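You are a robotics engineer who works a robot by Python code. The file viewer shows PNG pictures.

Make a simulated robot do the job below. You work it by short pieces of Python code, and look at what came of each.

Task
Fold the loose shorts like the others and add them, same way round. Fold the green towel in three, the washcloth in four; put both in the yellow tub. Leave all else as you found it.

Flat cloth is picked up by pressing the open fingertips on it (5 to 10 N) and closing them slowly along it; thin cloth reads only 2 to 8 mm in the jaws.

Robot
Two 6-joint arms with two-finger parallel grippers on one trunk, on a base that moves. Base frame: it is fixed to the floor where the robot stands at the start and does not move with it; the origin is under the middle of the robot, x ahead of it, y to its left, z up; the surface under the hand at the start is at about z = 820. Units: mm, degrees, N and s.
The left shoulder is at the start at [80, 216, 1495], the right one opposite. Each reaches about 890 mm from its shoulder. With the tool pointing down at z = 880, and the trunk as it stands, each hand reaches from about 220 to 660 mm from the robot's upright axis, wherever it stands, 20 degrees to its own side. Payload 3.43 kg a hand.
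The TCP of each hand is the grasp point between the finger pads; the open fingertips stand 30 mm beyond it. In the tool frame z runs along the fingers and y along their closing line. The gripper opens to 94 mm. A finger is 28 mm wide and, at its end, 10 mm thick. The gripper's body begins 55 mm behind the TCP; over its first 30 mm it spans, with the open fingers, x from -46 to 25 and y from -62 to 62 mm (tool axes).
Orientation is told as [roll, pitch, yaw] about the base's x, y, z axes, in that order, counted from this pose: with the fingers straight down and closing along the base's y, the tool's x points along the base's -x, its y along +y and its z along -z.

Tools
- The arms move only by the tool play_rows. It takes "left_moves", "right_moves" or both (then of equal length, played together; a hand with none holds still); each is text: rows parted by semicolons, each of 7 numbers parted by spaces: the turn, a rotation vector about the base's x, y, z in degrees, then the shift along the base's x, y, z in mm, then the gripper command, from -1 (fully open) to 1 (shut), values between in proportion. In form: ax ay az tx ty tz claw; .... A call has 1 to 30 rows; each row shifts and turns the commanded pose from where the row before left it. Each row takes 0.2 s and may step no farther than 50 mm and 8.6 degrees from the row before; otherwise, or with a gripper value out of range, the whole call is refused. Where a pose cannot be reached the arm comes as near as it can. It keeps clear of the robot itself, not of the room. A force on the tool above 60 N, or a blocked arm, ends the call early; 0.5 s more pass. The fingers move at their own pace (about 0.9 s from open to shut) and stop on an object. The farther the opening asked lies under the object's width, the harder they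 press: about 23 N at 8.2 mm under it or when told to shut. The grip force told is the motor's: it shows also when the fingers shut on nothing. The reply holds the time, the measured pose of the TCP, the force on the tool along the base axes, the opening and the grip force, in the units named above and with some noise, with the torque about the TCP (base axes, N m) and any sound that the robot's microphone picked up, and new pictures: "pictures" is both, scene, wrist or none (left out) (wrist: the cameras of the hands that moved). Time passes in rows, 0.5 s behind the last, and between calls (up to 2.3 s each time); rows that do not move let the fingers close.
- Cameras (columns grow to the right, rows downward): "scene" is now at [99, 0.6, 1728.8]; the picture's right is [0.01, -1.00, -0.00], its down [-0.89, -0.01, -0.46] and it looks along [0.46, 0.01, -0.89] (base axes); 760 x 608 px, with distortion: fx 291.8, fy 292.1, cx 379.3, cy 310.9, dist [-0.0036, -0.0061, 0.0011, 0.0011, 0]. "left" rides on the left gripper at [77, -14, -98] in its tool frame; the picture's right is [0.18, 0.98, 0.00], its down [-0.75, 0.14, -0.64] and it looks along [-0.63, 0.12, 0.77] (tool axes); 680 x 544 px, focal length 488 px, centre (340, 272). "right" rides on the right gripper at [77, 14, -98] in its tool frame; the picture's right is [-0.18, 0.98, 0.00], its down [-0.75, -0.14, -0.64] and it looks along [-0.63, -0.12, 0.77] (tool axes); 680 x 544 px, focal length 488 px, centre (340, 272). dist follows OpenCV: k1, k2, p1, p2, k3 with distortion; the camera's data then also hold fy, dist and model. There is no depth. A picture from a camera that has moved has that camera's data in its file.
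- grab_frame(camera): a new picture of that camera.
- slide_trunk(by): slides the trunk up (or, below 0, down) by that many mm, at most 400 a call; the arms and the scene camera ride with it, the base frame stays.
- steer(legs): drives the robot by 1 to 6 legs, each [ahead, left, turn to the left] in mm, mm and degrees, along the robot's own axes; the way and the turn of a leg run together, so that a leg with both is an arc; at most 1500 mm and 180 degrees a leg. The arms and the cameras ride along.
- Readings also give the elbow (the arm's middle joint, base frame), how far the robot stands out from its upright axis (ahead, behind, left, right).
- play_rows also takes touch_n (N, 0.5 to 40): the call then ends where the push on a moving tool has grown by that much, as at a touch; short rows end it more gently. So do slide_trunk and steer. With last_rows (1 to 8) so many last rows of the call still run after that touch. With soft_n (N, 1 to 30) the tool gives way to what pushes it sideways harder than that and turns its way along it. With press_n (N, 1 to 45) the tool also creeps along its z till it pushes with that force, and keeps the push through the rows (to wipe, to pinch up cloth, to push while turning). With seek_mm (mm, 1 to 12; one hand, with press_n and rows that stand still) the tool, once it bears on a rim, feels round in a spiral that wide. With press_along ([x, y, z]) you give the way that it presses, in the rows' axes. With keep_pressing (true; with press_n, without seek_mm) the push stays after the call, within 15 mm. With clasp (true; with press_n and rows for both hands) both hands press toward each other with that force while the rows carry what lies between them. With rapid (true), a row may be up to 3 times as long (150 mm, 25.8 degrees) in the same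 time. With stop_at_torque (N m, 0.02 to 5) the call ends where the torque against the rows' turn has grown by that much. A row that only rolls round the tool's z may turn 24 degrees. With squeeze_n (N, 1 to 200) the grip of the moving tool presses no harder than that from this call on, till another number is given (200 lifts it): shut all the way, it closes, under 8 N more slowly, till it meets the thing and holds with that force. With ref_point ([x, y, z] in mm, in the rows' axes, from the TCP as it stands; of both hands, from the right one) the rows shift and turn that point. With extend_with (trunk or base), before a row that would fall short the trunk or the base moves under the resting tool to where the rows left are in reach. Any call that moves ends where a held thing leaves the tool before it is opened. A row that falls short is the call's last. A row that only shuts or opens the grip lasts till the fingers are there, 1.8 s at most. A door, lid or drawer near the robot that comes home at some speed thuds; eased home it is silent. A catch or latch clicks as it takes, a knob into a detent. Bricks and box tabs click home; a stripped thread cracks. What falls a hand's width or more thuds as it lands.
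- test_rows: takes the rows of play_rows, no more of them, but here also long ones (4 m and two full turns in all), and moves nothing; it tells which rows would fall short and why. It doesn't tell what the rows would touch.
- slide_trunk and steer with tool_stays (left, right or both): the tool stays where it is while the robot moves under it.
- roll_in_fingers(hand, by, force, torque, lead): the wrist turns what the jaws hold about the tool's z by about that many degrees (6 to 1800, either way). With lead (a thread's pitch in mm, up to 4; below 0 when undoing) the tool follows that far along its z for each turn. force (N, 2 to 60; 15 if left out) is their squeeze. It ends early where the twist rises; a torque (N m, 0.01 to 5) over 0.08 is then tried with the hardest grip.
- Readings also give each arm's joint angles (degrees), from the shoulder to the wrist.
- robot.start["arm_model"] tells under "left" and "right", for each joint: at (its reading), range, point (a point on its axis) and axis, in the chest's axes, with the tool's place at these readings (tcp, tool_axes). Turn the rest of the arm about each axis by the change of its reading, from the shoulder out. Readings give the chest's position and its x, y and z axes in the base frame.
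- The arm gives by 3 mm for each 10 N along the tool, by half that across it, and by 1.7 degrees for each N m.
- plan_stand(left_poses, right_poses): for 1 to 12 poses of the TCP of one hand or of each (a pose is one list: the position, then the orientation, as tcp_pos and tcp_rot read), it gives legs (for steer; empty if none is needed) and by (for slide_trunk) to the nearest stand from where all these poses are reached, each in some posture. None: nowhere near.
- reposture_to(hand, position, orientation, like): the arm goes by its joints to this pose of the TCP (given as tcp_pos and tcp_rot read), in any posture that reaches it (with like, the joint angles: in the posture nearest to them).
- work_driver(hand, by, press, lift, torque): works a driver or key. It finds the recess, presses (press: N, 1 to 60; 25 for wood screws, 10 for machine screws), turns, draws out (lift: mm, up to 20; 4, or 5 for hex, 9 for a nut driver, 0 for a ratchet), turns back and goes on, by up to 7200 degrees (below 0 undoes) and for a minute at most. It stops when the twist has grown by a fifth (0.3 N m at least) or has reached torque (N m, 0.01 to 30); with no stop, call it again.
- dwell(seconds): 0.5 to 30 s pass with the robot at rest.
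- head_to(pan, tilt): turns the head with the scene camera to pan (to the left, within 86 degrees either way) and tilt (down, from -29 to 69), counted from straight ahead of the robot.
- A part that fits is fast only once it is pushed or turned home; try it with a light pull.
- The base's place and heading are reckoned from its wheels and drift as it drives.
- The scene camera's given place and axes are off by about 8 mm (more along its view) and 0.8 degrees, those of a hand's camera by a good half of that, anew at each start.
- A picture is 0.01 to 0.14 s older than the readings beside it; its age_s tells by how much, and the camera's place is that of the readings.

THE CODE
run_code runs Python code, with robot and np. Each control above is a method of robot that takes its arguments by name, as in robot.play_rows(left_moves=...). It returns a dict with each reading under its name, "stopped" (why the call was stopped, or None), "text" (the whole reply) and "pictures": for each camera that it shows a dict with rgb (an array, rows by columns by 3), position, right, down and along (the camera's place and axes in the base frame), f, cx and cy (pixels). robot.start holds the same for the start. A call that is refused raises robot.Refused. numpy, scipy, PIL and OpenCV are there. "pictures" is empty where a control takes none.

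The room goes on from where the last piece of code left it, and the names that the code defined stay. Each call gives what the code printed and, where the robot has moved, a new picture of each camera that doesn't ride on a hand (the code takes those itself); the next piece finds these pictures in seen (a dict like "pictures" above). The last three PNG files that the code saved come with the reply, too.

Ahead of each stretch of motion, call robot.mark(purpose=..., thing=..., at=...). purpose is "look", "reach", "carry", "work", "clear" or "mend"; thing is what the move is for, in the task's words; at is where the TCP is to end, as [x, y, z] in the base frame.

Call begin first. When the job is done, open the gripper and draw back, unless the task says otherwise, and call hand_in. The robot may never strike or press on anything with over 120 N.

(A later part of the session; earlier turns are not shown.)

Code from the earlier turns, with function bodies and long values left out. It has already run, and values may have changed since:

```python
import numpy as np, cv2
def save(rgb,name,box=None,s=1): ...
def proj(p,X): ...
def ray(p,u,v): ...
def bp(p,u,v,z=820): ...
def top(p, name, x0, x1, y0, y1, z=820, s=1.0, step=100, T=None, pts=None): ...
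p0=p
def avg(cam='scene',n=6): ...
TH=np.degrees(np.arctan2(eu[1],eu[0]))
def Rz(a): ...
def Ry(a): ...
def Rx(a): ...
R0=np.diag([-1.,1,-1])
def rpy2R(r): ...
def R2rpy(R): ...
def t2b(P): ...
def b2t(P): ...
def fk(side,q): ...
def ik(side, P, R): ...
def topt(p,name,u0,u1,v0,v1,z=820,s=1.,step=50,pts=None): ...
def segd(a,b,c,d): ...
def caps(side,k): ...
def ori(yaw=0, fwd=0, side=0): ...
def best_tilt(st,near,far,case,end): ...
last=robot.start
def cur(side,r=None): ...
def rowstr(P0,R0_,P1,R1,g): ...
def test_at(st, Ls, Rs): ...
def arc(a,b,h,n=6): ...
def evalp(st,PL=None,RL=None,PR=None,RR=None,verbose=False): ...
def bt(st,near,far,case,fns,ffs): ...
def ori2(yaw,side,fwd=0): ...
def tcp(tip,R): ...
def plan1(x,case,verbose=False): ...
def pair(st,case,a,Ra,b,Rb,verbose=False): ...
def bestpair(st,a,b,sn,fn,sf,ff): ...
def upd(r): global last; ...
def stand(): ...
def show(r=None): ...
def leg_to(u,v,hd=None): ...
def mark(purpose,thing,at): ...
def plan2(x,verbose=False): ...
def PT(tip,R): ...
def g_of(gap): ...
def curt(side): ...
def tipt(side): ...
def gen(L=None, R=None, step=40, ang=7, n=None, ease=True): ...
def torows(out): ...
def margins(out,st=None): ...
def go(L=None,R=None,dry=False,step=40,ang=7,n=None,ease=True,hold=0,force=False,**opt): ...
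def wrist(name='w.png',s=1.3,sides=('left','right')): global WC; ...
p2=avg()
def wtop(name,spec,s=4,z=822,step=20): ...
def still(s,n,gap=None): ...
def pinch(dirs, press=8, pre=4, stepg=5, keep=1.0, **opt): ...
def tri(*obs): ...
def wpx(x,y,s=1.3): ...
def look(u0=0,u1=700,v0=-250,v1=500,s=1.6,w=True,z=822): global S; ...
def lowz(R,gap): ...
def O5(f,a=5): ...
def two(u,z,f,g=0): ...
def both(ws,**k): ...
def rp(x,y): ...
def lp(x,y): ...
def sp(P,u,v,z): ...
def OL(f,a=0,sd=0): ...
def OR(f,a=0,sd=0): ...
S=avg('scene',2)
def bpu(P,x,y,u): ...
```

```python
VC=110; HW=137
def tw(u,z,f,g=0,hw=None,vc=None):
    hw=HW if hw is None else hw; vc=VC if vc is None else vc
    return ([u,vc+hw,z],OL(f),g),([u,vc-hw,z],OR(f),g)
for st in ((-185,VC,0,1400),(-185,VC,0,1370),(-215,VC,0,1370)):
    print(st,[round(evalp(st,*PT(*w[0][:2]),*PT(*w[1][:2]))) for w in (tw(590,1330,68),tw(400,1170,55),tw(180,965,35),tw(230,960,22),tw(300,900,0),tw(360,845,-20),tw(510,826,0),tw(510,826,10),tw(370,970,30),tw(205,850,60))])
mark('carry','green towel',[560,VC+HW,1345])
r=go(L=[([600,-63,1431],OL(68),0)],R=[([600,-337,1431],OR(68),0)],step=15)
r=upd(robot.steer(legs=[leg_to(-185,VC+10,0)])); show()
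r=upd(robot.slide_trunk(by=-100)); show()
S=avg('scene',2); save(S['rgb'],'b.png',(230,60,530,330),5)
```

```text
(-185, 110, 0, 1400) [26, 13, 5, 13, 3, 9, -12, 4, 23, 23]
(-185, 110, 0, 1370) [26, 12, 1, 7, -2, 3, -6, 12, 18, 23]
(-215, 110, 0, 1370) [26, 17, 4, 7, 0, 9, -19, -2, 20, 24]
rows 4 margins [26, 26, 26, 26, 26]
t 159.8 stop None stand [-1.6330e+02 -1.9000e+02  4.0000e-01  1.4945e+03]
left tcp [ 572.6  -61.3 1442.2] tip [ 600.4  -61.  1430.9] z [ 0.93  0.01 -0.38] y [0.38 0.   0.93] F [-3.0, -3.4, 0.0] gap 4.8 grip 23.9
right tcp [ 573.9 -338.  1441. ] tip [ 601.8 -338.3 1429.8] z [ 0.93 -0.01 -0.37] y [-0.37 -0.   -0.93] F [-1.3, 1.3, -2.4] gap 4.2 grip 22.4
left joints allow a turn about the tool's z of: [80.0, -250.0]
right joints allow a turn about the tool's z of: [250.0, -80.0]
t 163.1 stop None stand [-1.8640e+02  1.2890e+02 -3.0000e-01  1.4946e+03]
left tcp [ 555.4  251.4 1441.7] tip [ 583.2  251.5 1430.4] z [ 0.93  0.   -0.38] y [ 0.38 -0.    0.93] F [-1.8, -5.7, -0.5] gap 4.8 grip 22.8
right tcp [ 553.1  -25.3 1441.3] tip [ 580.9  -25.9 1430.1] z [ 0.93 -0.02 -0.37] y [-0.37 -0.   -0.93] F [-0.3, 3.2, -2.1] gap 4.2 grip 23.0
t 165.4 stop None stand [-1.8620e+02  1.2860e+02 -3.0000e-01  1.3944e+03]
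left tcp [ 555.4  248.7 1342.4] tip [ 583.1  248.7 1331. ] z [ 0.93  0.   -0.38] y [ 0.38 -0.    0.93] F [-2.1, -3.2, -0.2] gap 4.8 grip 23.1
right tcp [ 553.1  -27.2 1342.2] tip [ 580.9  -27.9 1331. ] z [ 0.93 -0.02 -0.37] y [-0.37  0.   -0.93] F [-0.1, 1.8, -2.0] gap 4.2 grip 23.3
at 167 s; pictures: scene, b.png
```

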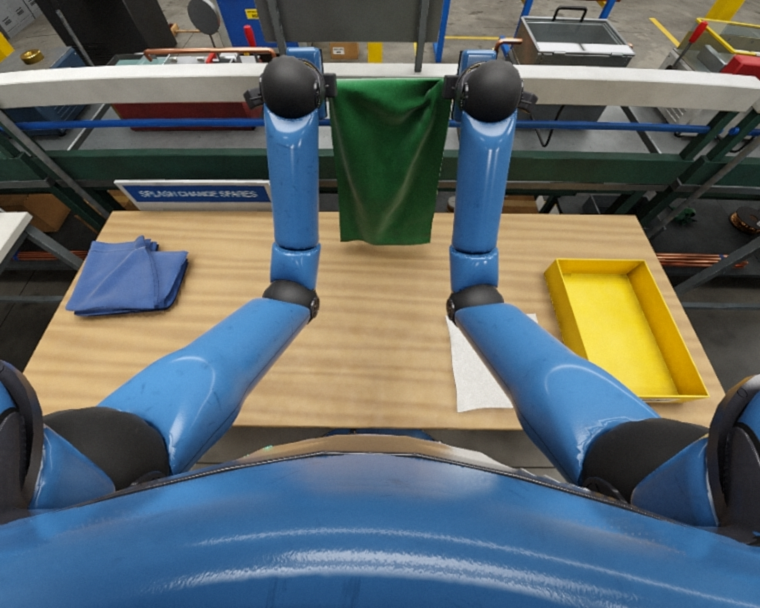

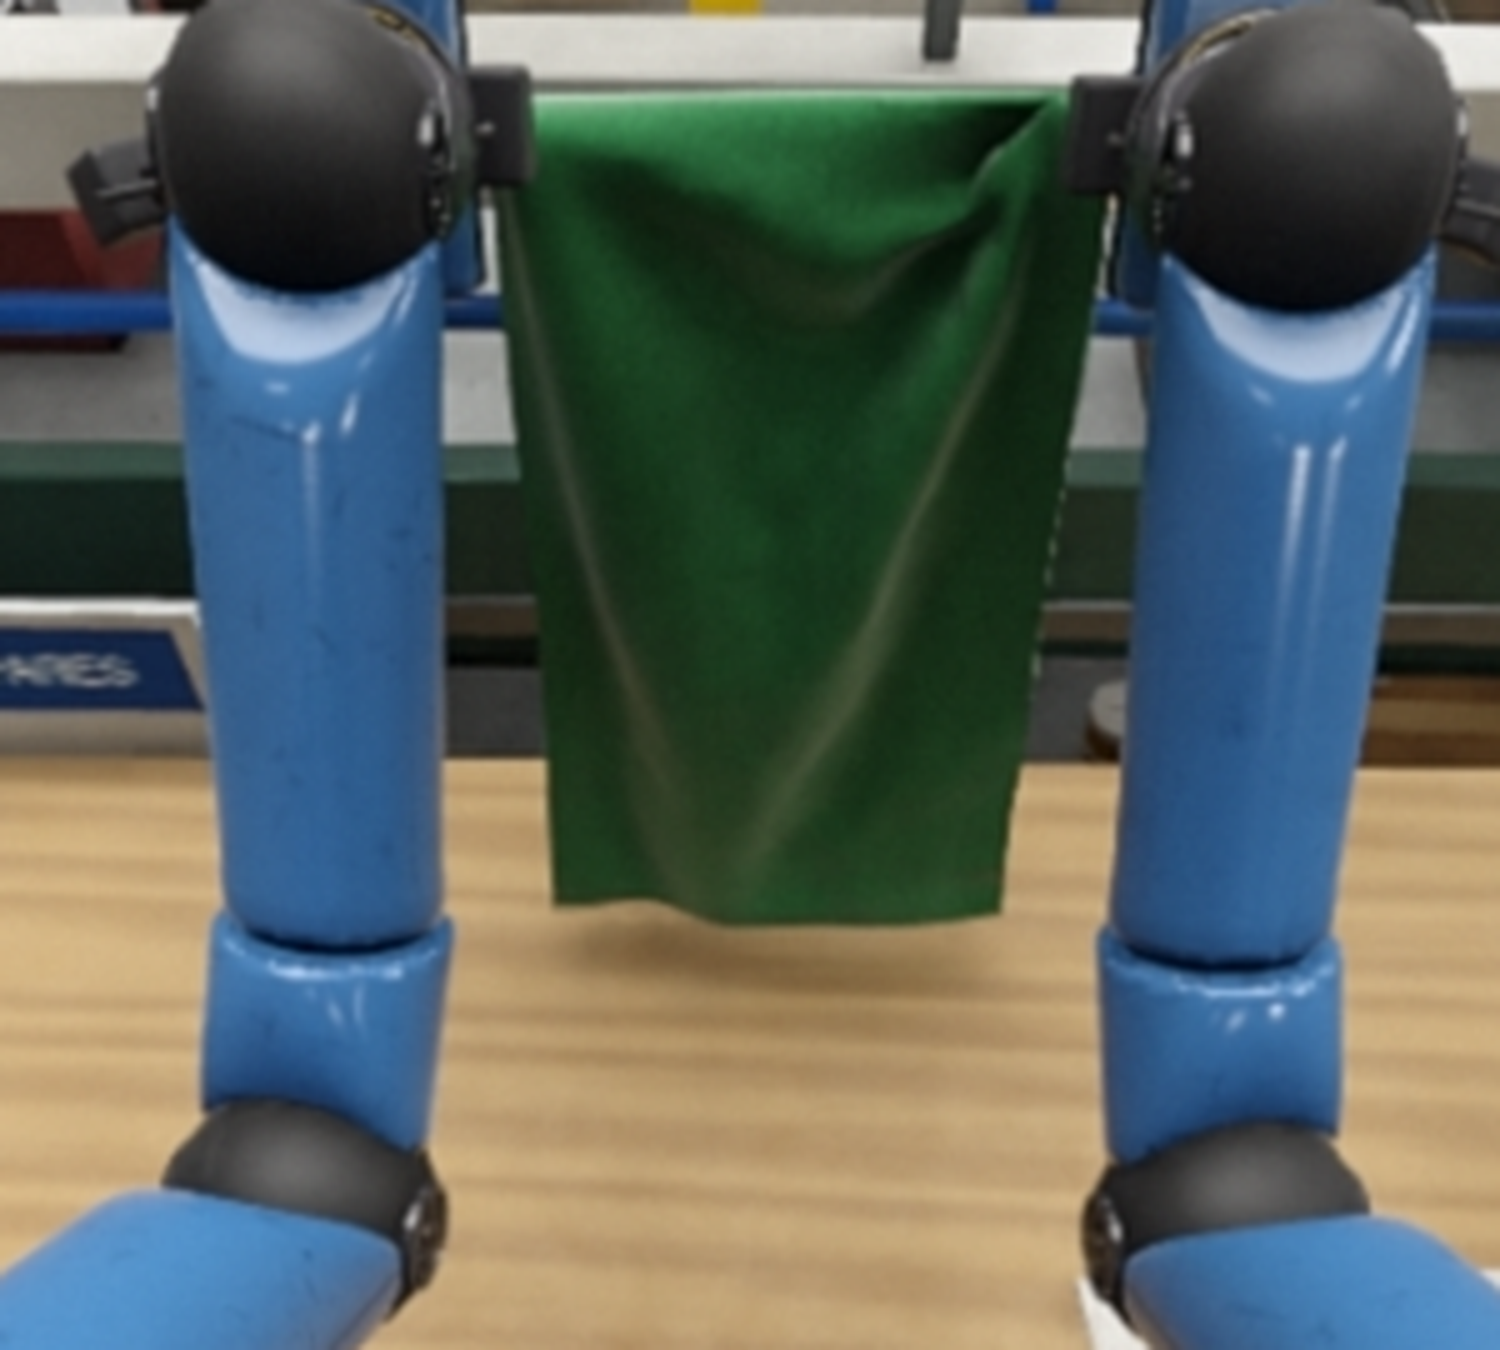

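```python
VC=110.5; HW=136.5
mark('work','green towel',[160,VC+HW,985])
r=both([tw(560,1292,66),tw(500,1246,62),tw(350,1112,52),tw(178,958,37)],step=25)
look(0,700,-200,450,s=1.9,z=824)
```

```text
rows 25 margins [26, 26, 26, 26, 25, 25, 25, 25, 23, 20, 17, 15, 12, 10, 9, 7, 6, 5, 4, 4, 4, 4, 4, 4, 5, 5]
t 173.2 stop None stand [-1.8630e+02  1.2860e+02 -3.0000e-01  1.3945e+03]
left tcp [159.3 247.8 981.3] tip [177.4 247.8 957.4] z [ 0.6 -0.  -0.8] y [ 0.8 -0.   0.6] F [0.4, -1.1, 0.5] gap 4.8 grip 23.2
right tcp [159.4 -26.5 980.9] tip [177.5 -26.6 957. ] z [ 0.6 -0.  -0.8] y [-0.8 -0.  -0.6] F [-0.1, 1.0, -0.2] gap 4.2 grip 23.4
left joints allow a turn about the tool's z of: [110.0, -230.0]
right joints allow a turn about the tool's z of: [240.0, -100.0]
at 173 s; pictures: scene, w.png, a.png
```

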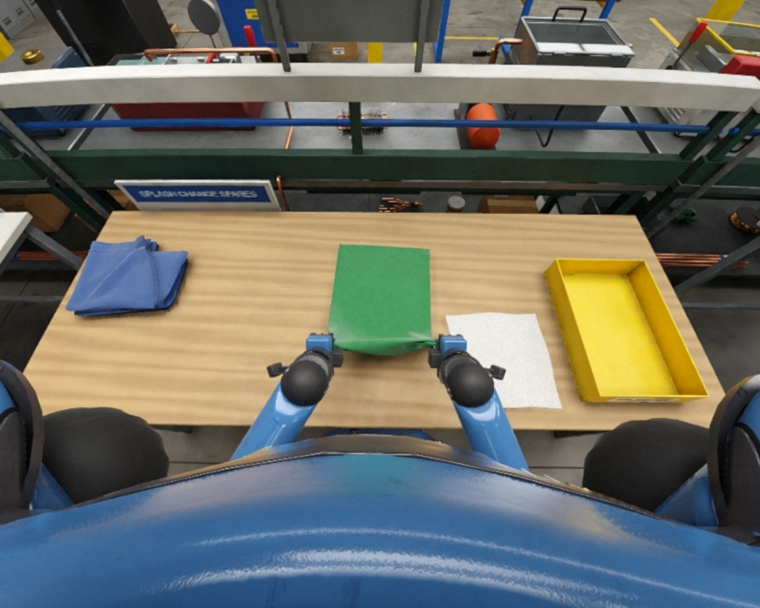

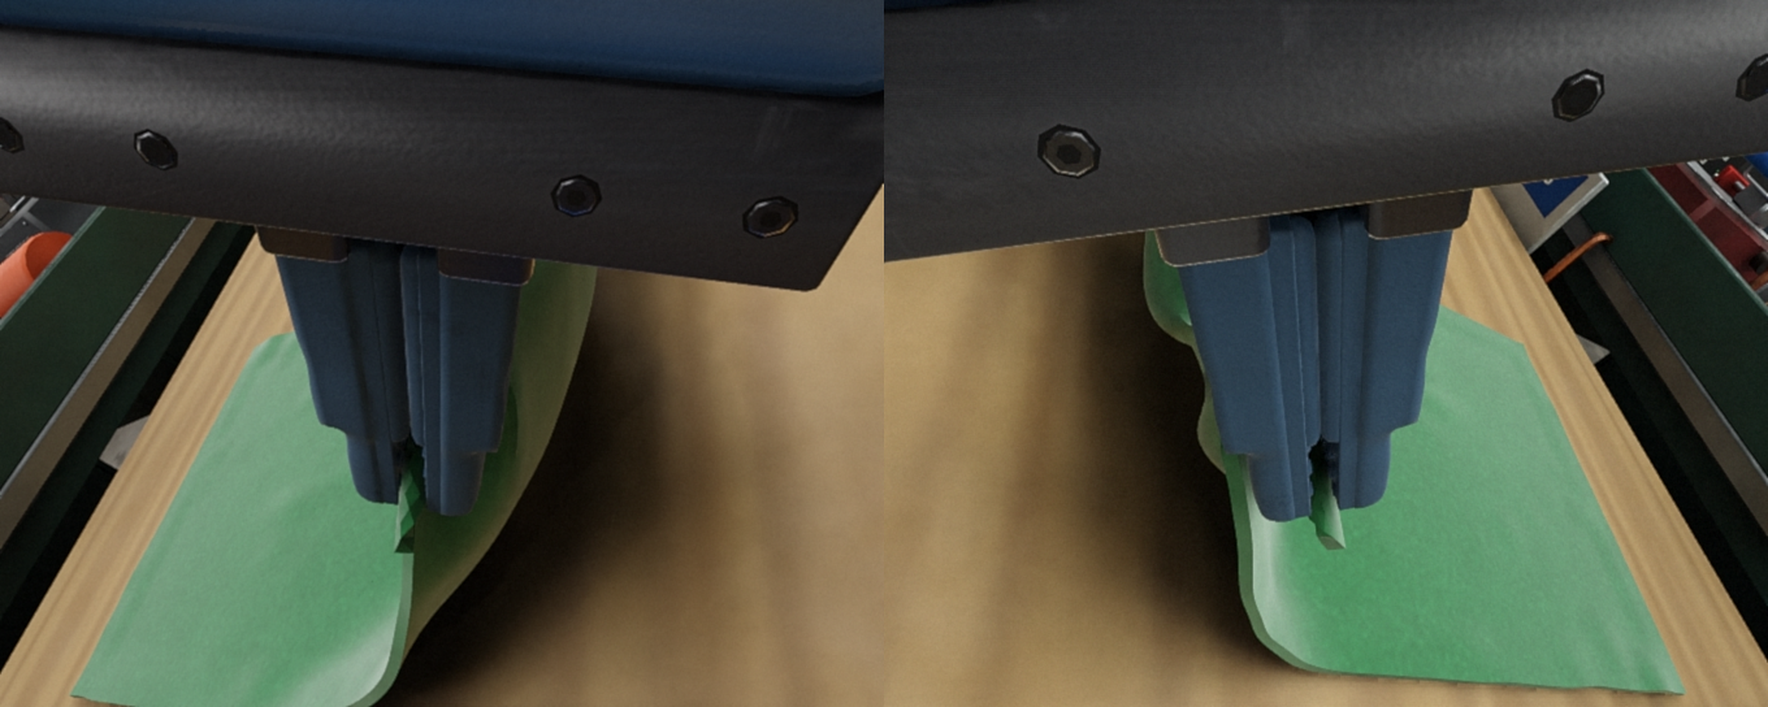

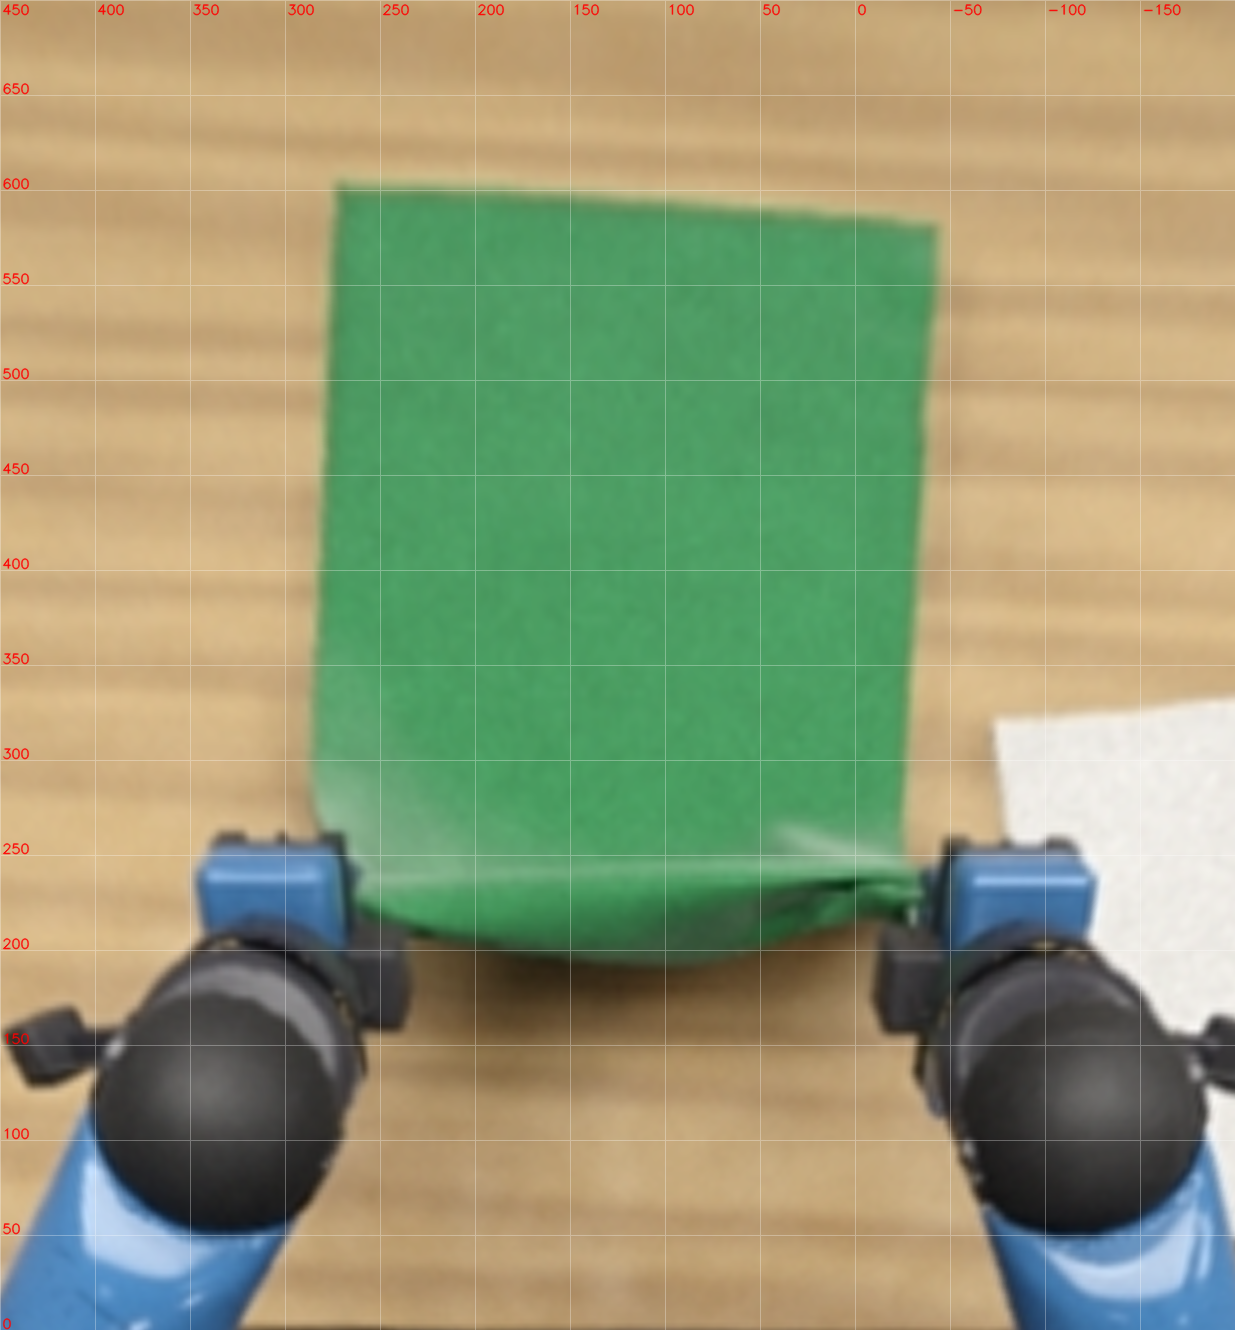

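```python
def tw2(u,z,f,g=0,hw=137,a=-3.7,vc=None,sd=0):
    vc=(114.5-(u-592)*0.052) if vc is None else vc
    d=np.array([-np.sin(np.radians(a)),np.cos(np.radians(a)),0])*hw; c=np.array([u,vc,z])
    return (c+d,OL(f,a,-sd),g),(c-d,OR(f,a,sd),g)
mark('work','green towel',[400,262,875])
r=both([tw2(222,968,28,a=-2,vc=124),tw2(258,968,19),tw2(322,912,3),tw2(382,846,-14)],step=15,ang=5)
look(0,700,-200,450,s=1.9,z=828)
```

```text
rows 23 margins [5, 5, 6, 6, 7, 9, 10, 12, 9, 6, 4, 3, 3, 3, 3, 3, 4, 4, 5, 6, 7, 8, 9, 11]
t 178.5 stop None stand [-1.8630e+02  1.2860e+02 -3.0000e-01  1.3945e+03]
left tcp [397.6 261.7 875.7] tip [390.4 262.4 846.6] z [-0.24  0.02 -0.97] y [ 0.97 -0.06 -0.24] F [-1.0, -0.7, -1.4] gap 4.8 grip 23.4
right tcp [379.7 -11.3 875.8] tip [372.4 -10.8 846.7] z [-0.24  0.02 -0.97] y [-0.97  0.07  0.24] F [0.7, 2.2, 2.3] gap 4.2 grip 23.1
left joints allow a turn about the tool's z of: [80.0, -250.0]
right joints allow a turn about the tool's z of: [250.0, -90.0]
at 179 s; pictures: scene, w.png, a.png
```

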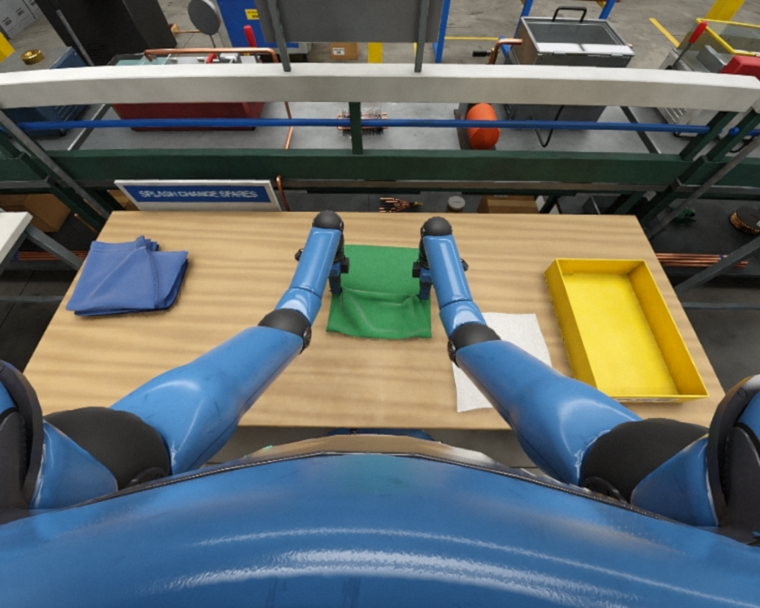

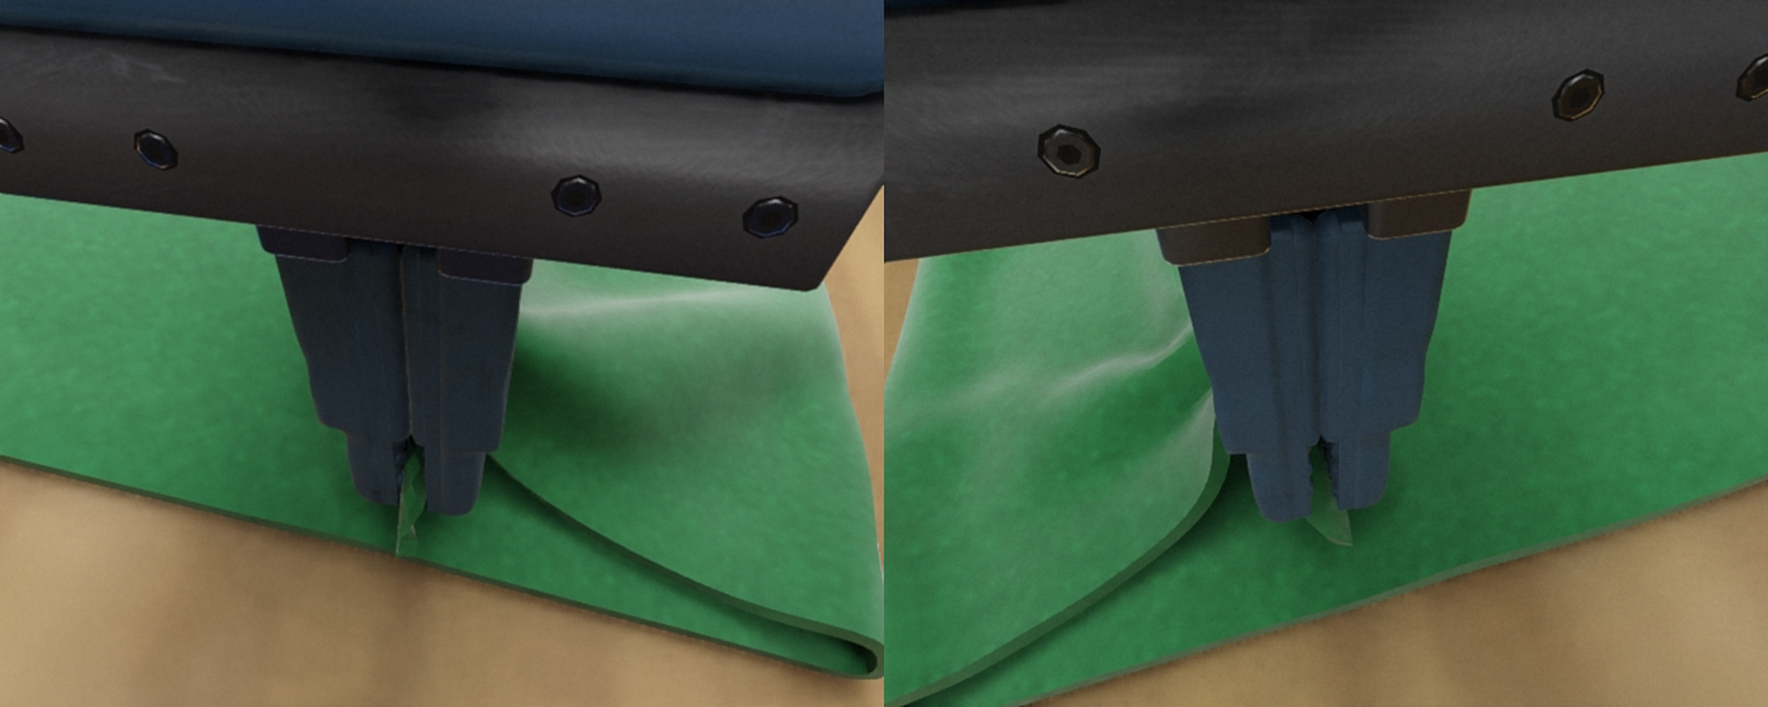

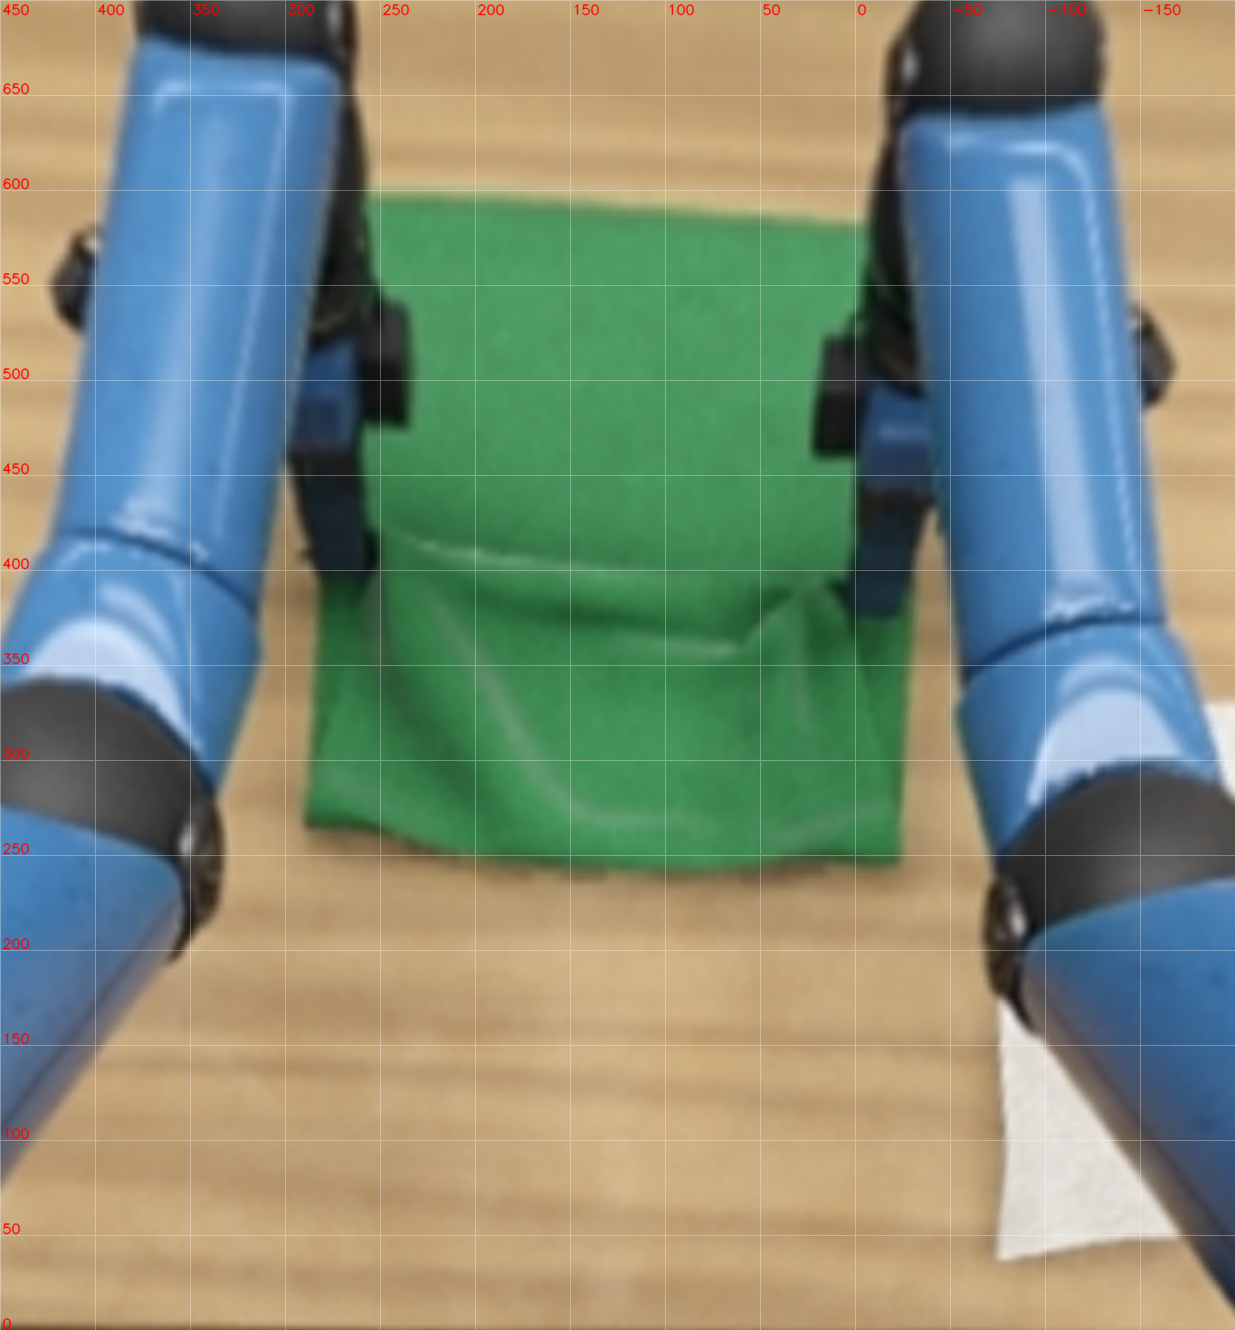

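```python
mark('clear','green towel',[450,290,930])
r=both([tw2(388,839,-14,0),tw2(390,839,-13,25),tw2(398,846,-11,42,hw=146),tw2(430,905,0,45,hw=165)],step=8,ang=3,n=13,ease=False)
look(0,700,-200,450,s=1.9,z=828)
```

```text
rows 13 margins [10, 13, 14, 14, 13, 13, 13, 13, 13, 12, 12, 12, 11, 11]
t 182.3 stop None stand [-1.8630e+02  1.2860e+02 -3.0000e-01  1.3945e+03]
left tcp [441.5 287.5 935.1] tip [441.3 287.4 905.1] z [-0.01 -0.   -1.  ] y [ 1.   -0.07 -0.01] F [-1.0, 0.0, -3.2] gap 44.9 grip 0.0
right tcp [420.4 -41.1 933.9] tip [420.5 -41.1 903.9] z [ 0. -0. -1.] y [-1.    0.06 -0.  ] F [-0.3, 0.4, 0.0] gap 45.4 grip 0.1
left joints allow a turn about the tool's z of: [80.0, -260.0]
right joints allow a turn about the tool's z of: [250.0, -90.0]
at 182 s; pictures: scene, w.png, a.png
```

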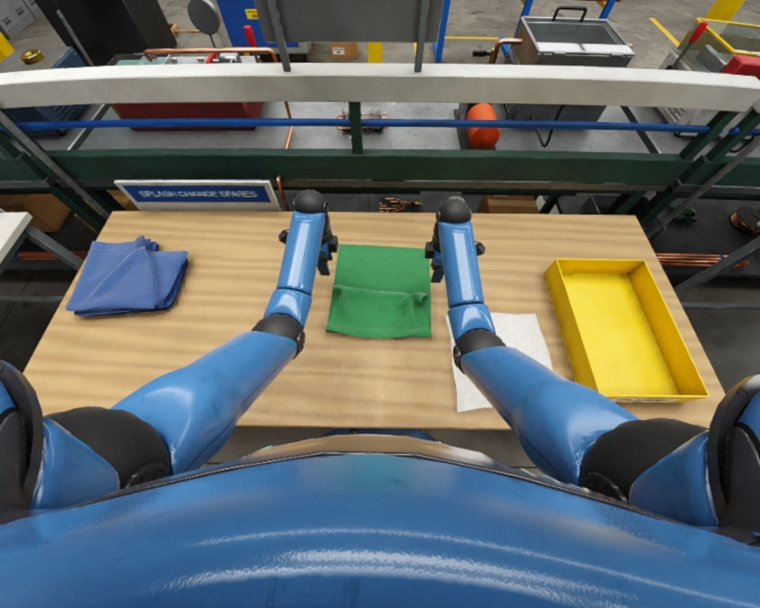

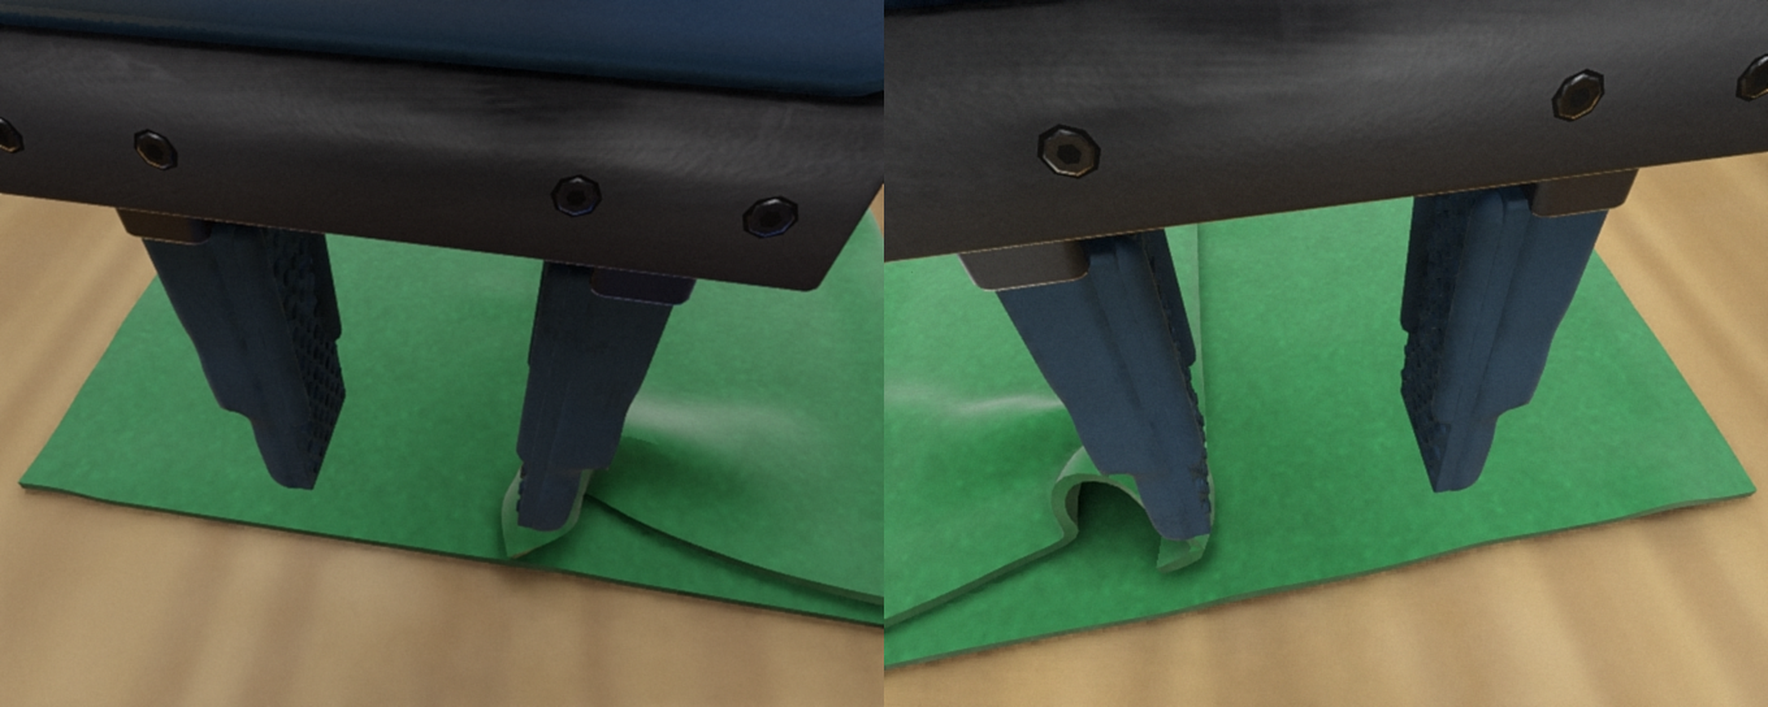

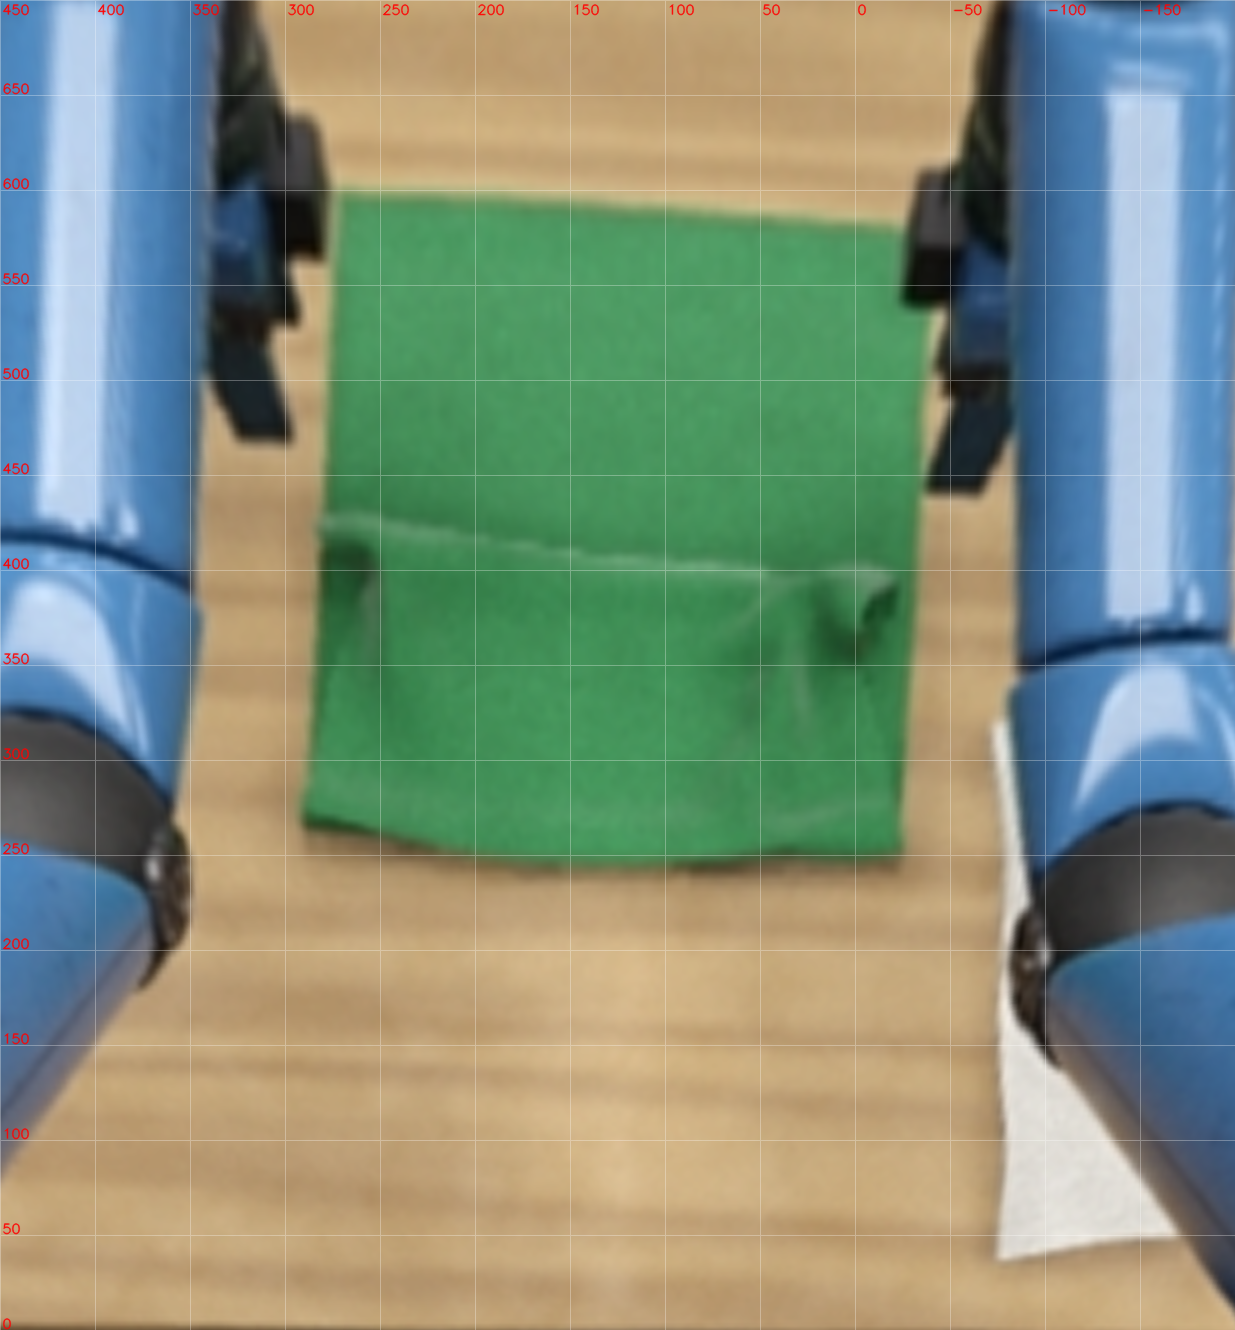

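```python
def FL_(f,a=-3.7,off=9): return Rz(a)@Ry(-f+26)@Rz(off)@Ry(-26)@Rz(-180)@R0
def FR_(f,a=-3.7,off=9): return Rz(a)@Ry(-f+26)@Rz(-off)@Ry(-26)@Rz(180)@R0
st=stand(); st[3]=1320
for u,z,f in ((583,830,26),(520,900,45),(430,985,62),(340,915,75),(275,850,82)):
    print(evalp(st,*PT([u+7,225,z],FL_(f)),*PT([u-7,5,z],FR_(f)),verbose=True))
mark('work','green towel',[440,262,863])
zt=833
r=go(L=[([365,272,880],OL(-3,-3.7),5),([338,268,zt+1],OL(-10,-3.7),0),([395,266,zt],OL(-10,-3.7),0),([445,264,zt-1],OL(-8,-3.7),0),([462,262,zt+25],OL(-3,-3.7),5)],
     R=[([345,-14,880],OR(-3,-3.7),5),([315,0,zt+1],OR(-10,-3.7),0),([372,-3,zt],OR(-10,-3.7),0),([425,-6,zt-1],OR(-8,-3.7),0),([442,-8,zt+25],OR(-3,-3.7),5)],step=17,dry=True)
```

```text
left [ -12.   48.    0.   38.   -9.  -61. -160.] 7.2 elbow [ 181.  282. 1104.] D 668 torso 51
right [ -11.   44.    0.   45.  -11.  -65. -154.] 12.6 elbow [ 165.  -34. 1085.] D 657 torso 51
clear 56
7.2072548208662965
left [ -15.   22.    0.   87.  -13.  -66. -158.] 13.5 elbow [ 60. 300. 998.] D 545 torso 48
right [ -15.   20.    0.   89.  -18.  -69. -152.] 20.3 elbow [ 48. -47. 994.] D 536 torso 48
clear 56
9.264745005005778
left [ -20.    5.    0.  117.  -20.  -63. -154.] 17.8 elbow [-43. 321. 962.] D 421 torso 44
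right [ -21.    3.    0.  118.  -28.  -66. -147.] 24.6 elbow [-53. -67. 961.] D 414 torso 44
clear 56
9.264745005005777
left [ -28.  -16.    0.  115.  -49.  -37. -122.] 31.7 elbow [-162.  374.  962.] D 428 torso 45
right [ -30.  -17.    0.  116.  -57.  -44. -114.] 30.9 elbow [-169. -122.  963.] D 424 torso 45
clear 56
9.264745005005777
left [-37. -24.   0. 104. -89. -38. -77.] 42.4 elbow [-193.  412.  973.] D 478 torso 46
right [-41. -24.   0. 104. -88. -47. -77.] 41.6 elbow [-196. -162.  975.] D 476 torso 42
clear 56
9.26474500500578
rows 19 margins [11, 10, 9, 8, 7, 7, 7, 6, 8, 9, 9, 10, 12, 15, 14, 9, 4, 5, 8, 12]
every row is in reach
at 182 s; pictures: scene
```

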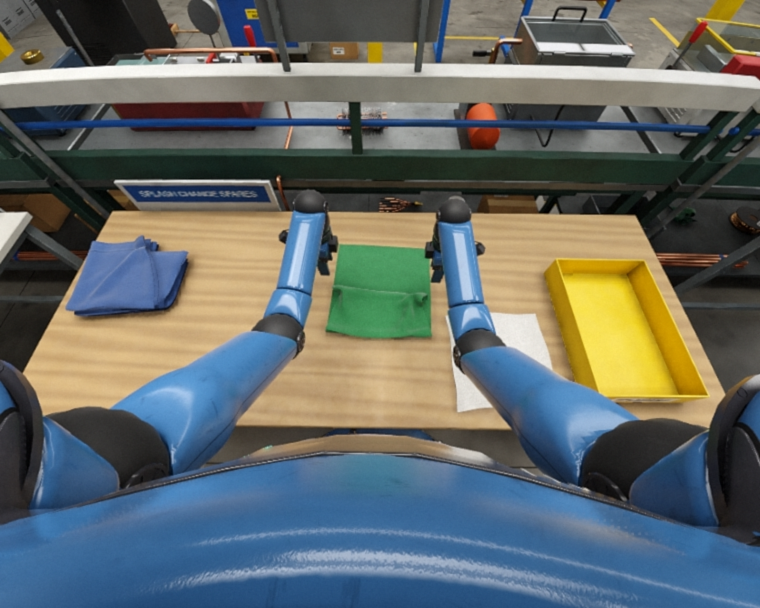

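```python
r=go(L=[([365,272,880],OL(-3,-3.7),5),([338,268,zt+1],OL(-10,-3.7),0),([395,266,zt],OL(-10,-3.7),0),([445,264,zt-1],OL(-8,-3.7),0),([462,262,zt+25],OL(-3,-3.7),5)],
     R=[([345,-14,880],OR(-3,-3.7),5),([315,0,zt+1],OR(-10,-3.7),0),([372,-3,zt],OR(-10,-3.7),0),([425,-6,zt-1],OR(-8,-3.7),0),([442,-8,zt+25],OR(-3,-3.7),5)],step=17)
wrist('c.png')
mark('reach','green towel',[575,236,890])
dz=last['chest position'][2]-1320
r=go(L=[([590,238,858+dz],FL_(26),44)],R=[([573,-8,858+dz],FR_(26),44)],step=30,ang=8)
if r:
    r=upd(robot.slide_trunk(by=-dz)); show(); look(0,700,-200,450,s=1.9,z=828)
```

```text
rows 19 margins [11, 10, 9, 8, 7, 7, 7, 6, 8, 9, 9, 10, 12, 15, 14, 9, 4, 5, 8, 12]
t 186.7 stop None stand [-1.8630e+02  1.2860e+02 -3.0000e-01  1.3945e+03]
left tcp [463.3 262.  887.6] tip [461.8 261.9 857.6] z [-0.05 -0.   -1.  ] y [ 1.   -0.07 -0.05] F [0.1, -2.0, -2.5] gap 4.0 grip 0.1
right tcp [443.3  -8.7 887.9] tip [441.6  -8.5 857.9] z [-0.06  0.01 -1.  ] y [-1.    0.06  0.06] F [1.4, 0.9, -0.2] gap 4.0 grip 0.0
left joints allow a turn about the tool's z of: [80.0, -250.0]
right joints allow a turn about the tool's z of: [250.0, -90.0]
rows 13 margins [12, 12, 11, 11, 12, 12, 12, 13, 13, 14, 13, 13, 13, 10]
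t 190.0 stop None stand [-1.8630e+02  1.2860e+02 -3.0000e-01  1.3945e+03]
left tcp [577.3 236.3 959.9] tip [590.4 237.4 933. ] z [ 0.44  0.04 -0.9 ] y [ 0.09 -1.    0.  ] F [-0.1, 1.4, -1.0] gap 43.7 grip 0.0
right tcp [560.8  -5.  960. ] tip [573.6  -7.7 933. ] z [ 0.43 -0.09 -0.9 ] y [-0.22 -0.98 -0.01] F [-1.7, -1.0, 0.4] gap 44.9 grip 0.1
left joints allow a turn about the tool's z of: [10.0, -330.0]
right joints allow a turn about the tool's z of: [320.0, -10.0]
t 191.5 stop None stand [-1.8620e+02  1.2860e+02 -3.0000e-01  1.3201e+03]
left tcp [577.5 236.7 885.6] tip [590.6 237.7 858.7] z [ 0.44  0.04 -0.9 ] y [ 0.09 -1.    0.  ] F [-1.9, -2.9, -0.1] gap 43.7 grip 0.1
right tcp [560.4  -5.  885.9] tip [573.1  -7.7 858.9] z [ 0.43 -0.09 -0.9 ] y [-0.22 -0.97 -0.01] F [-0.9, 0.0, 0.0] gap 44.9 grip 0.0
at 191 s; pictures: scene, c.png, w.png, a.png
```

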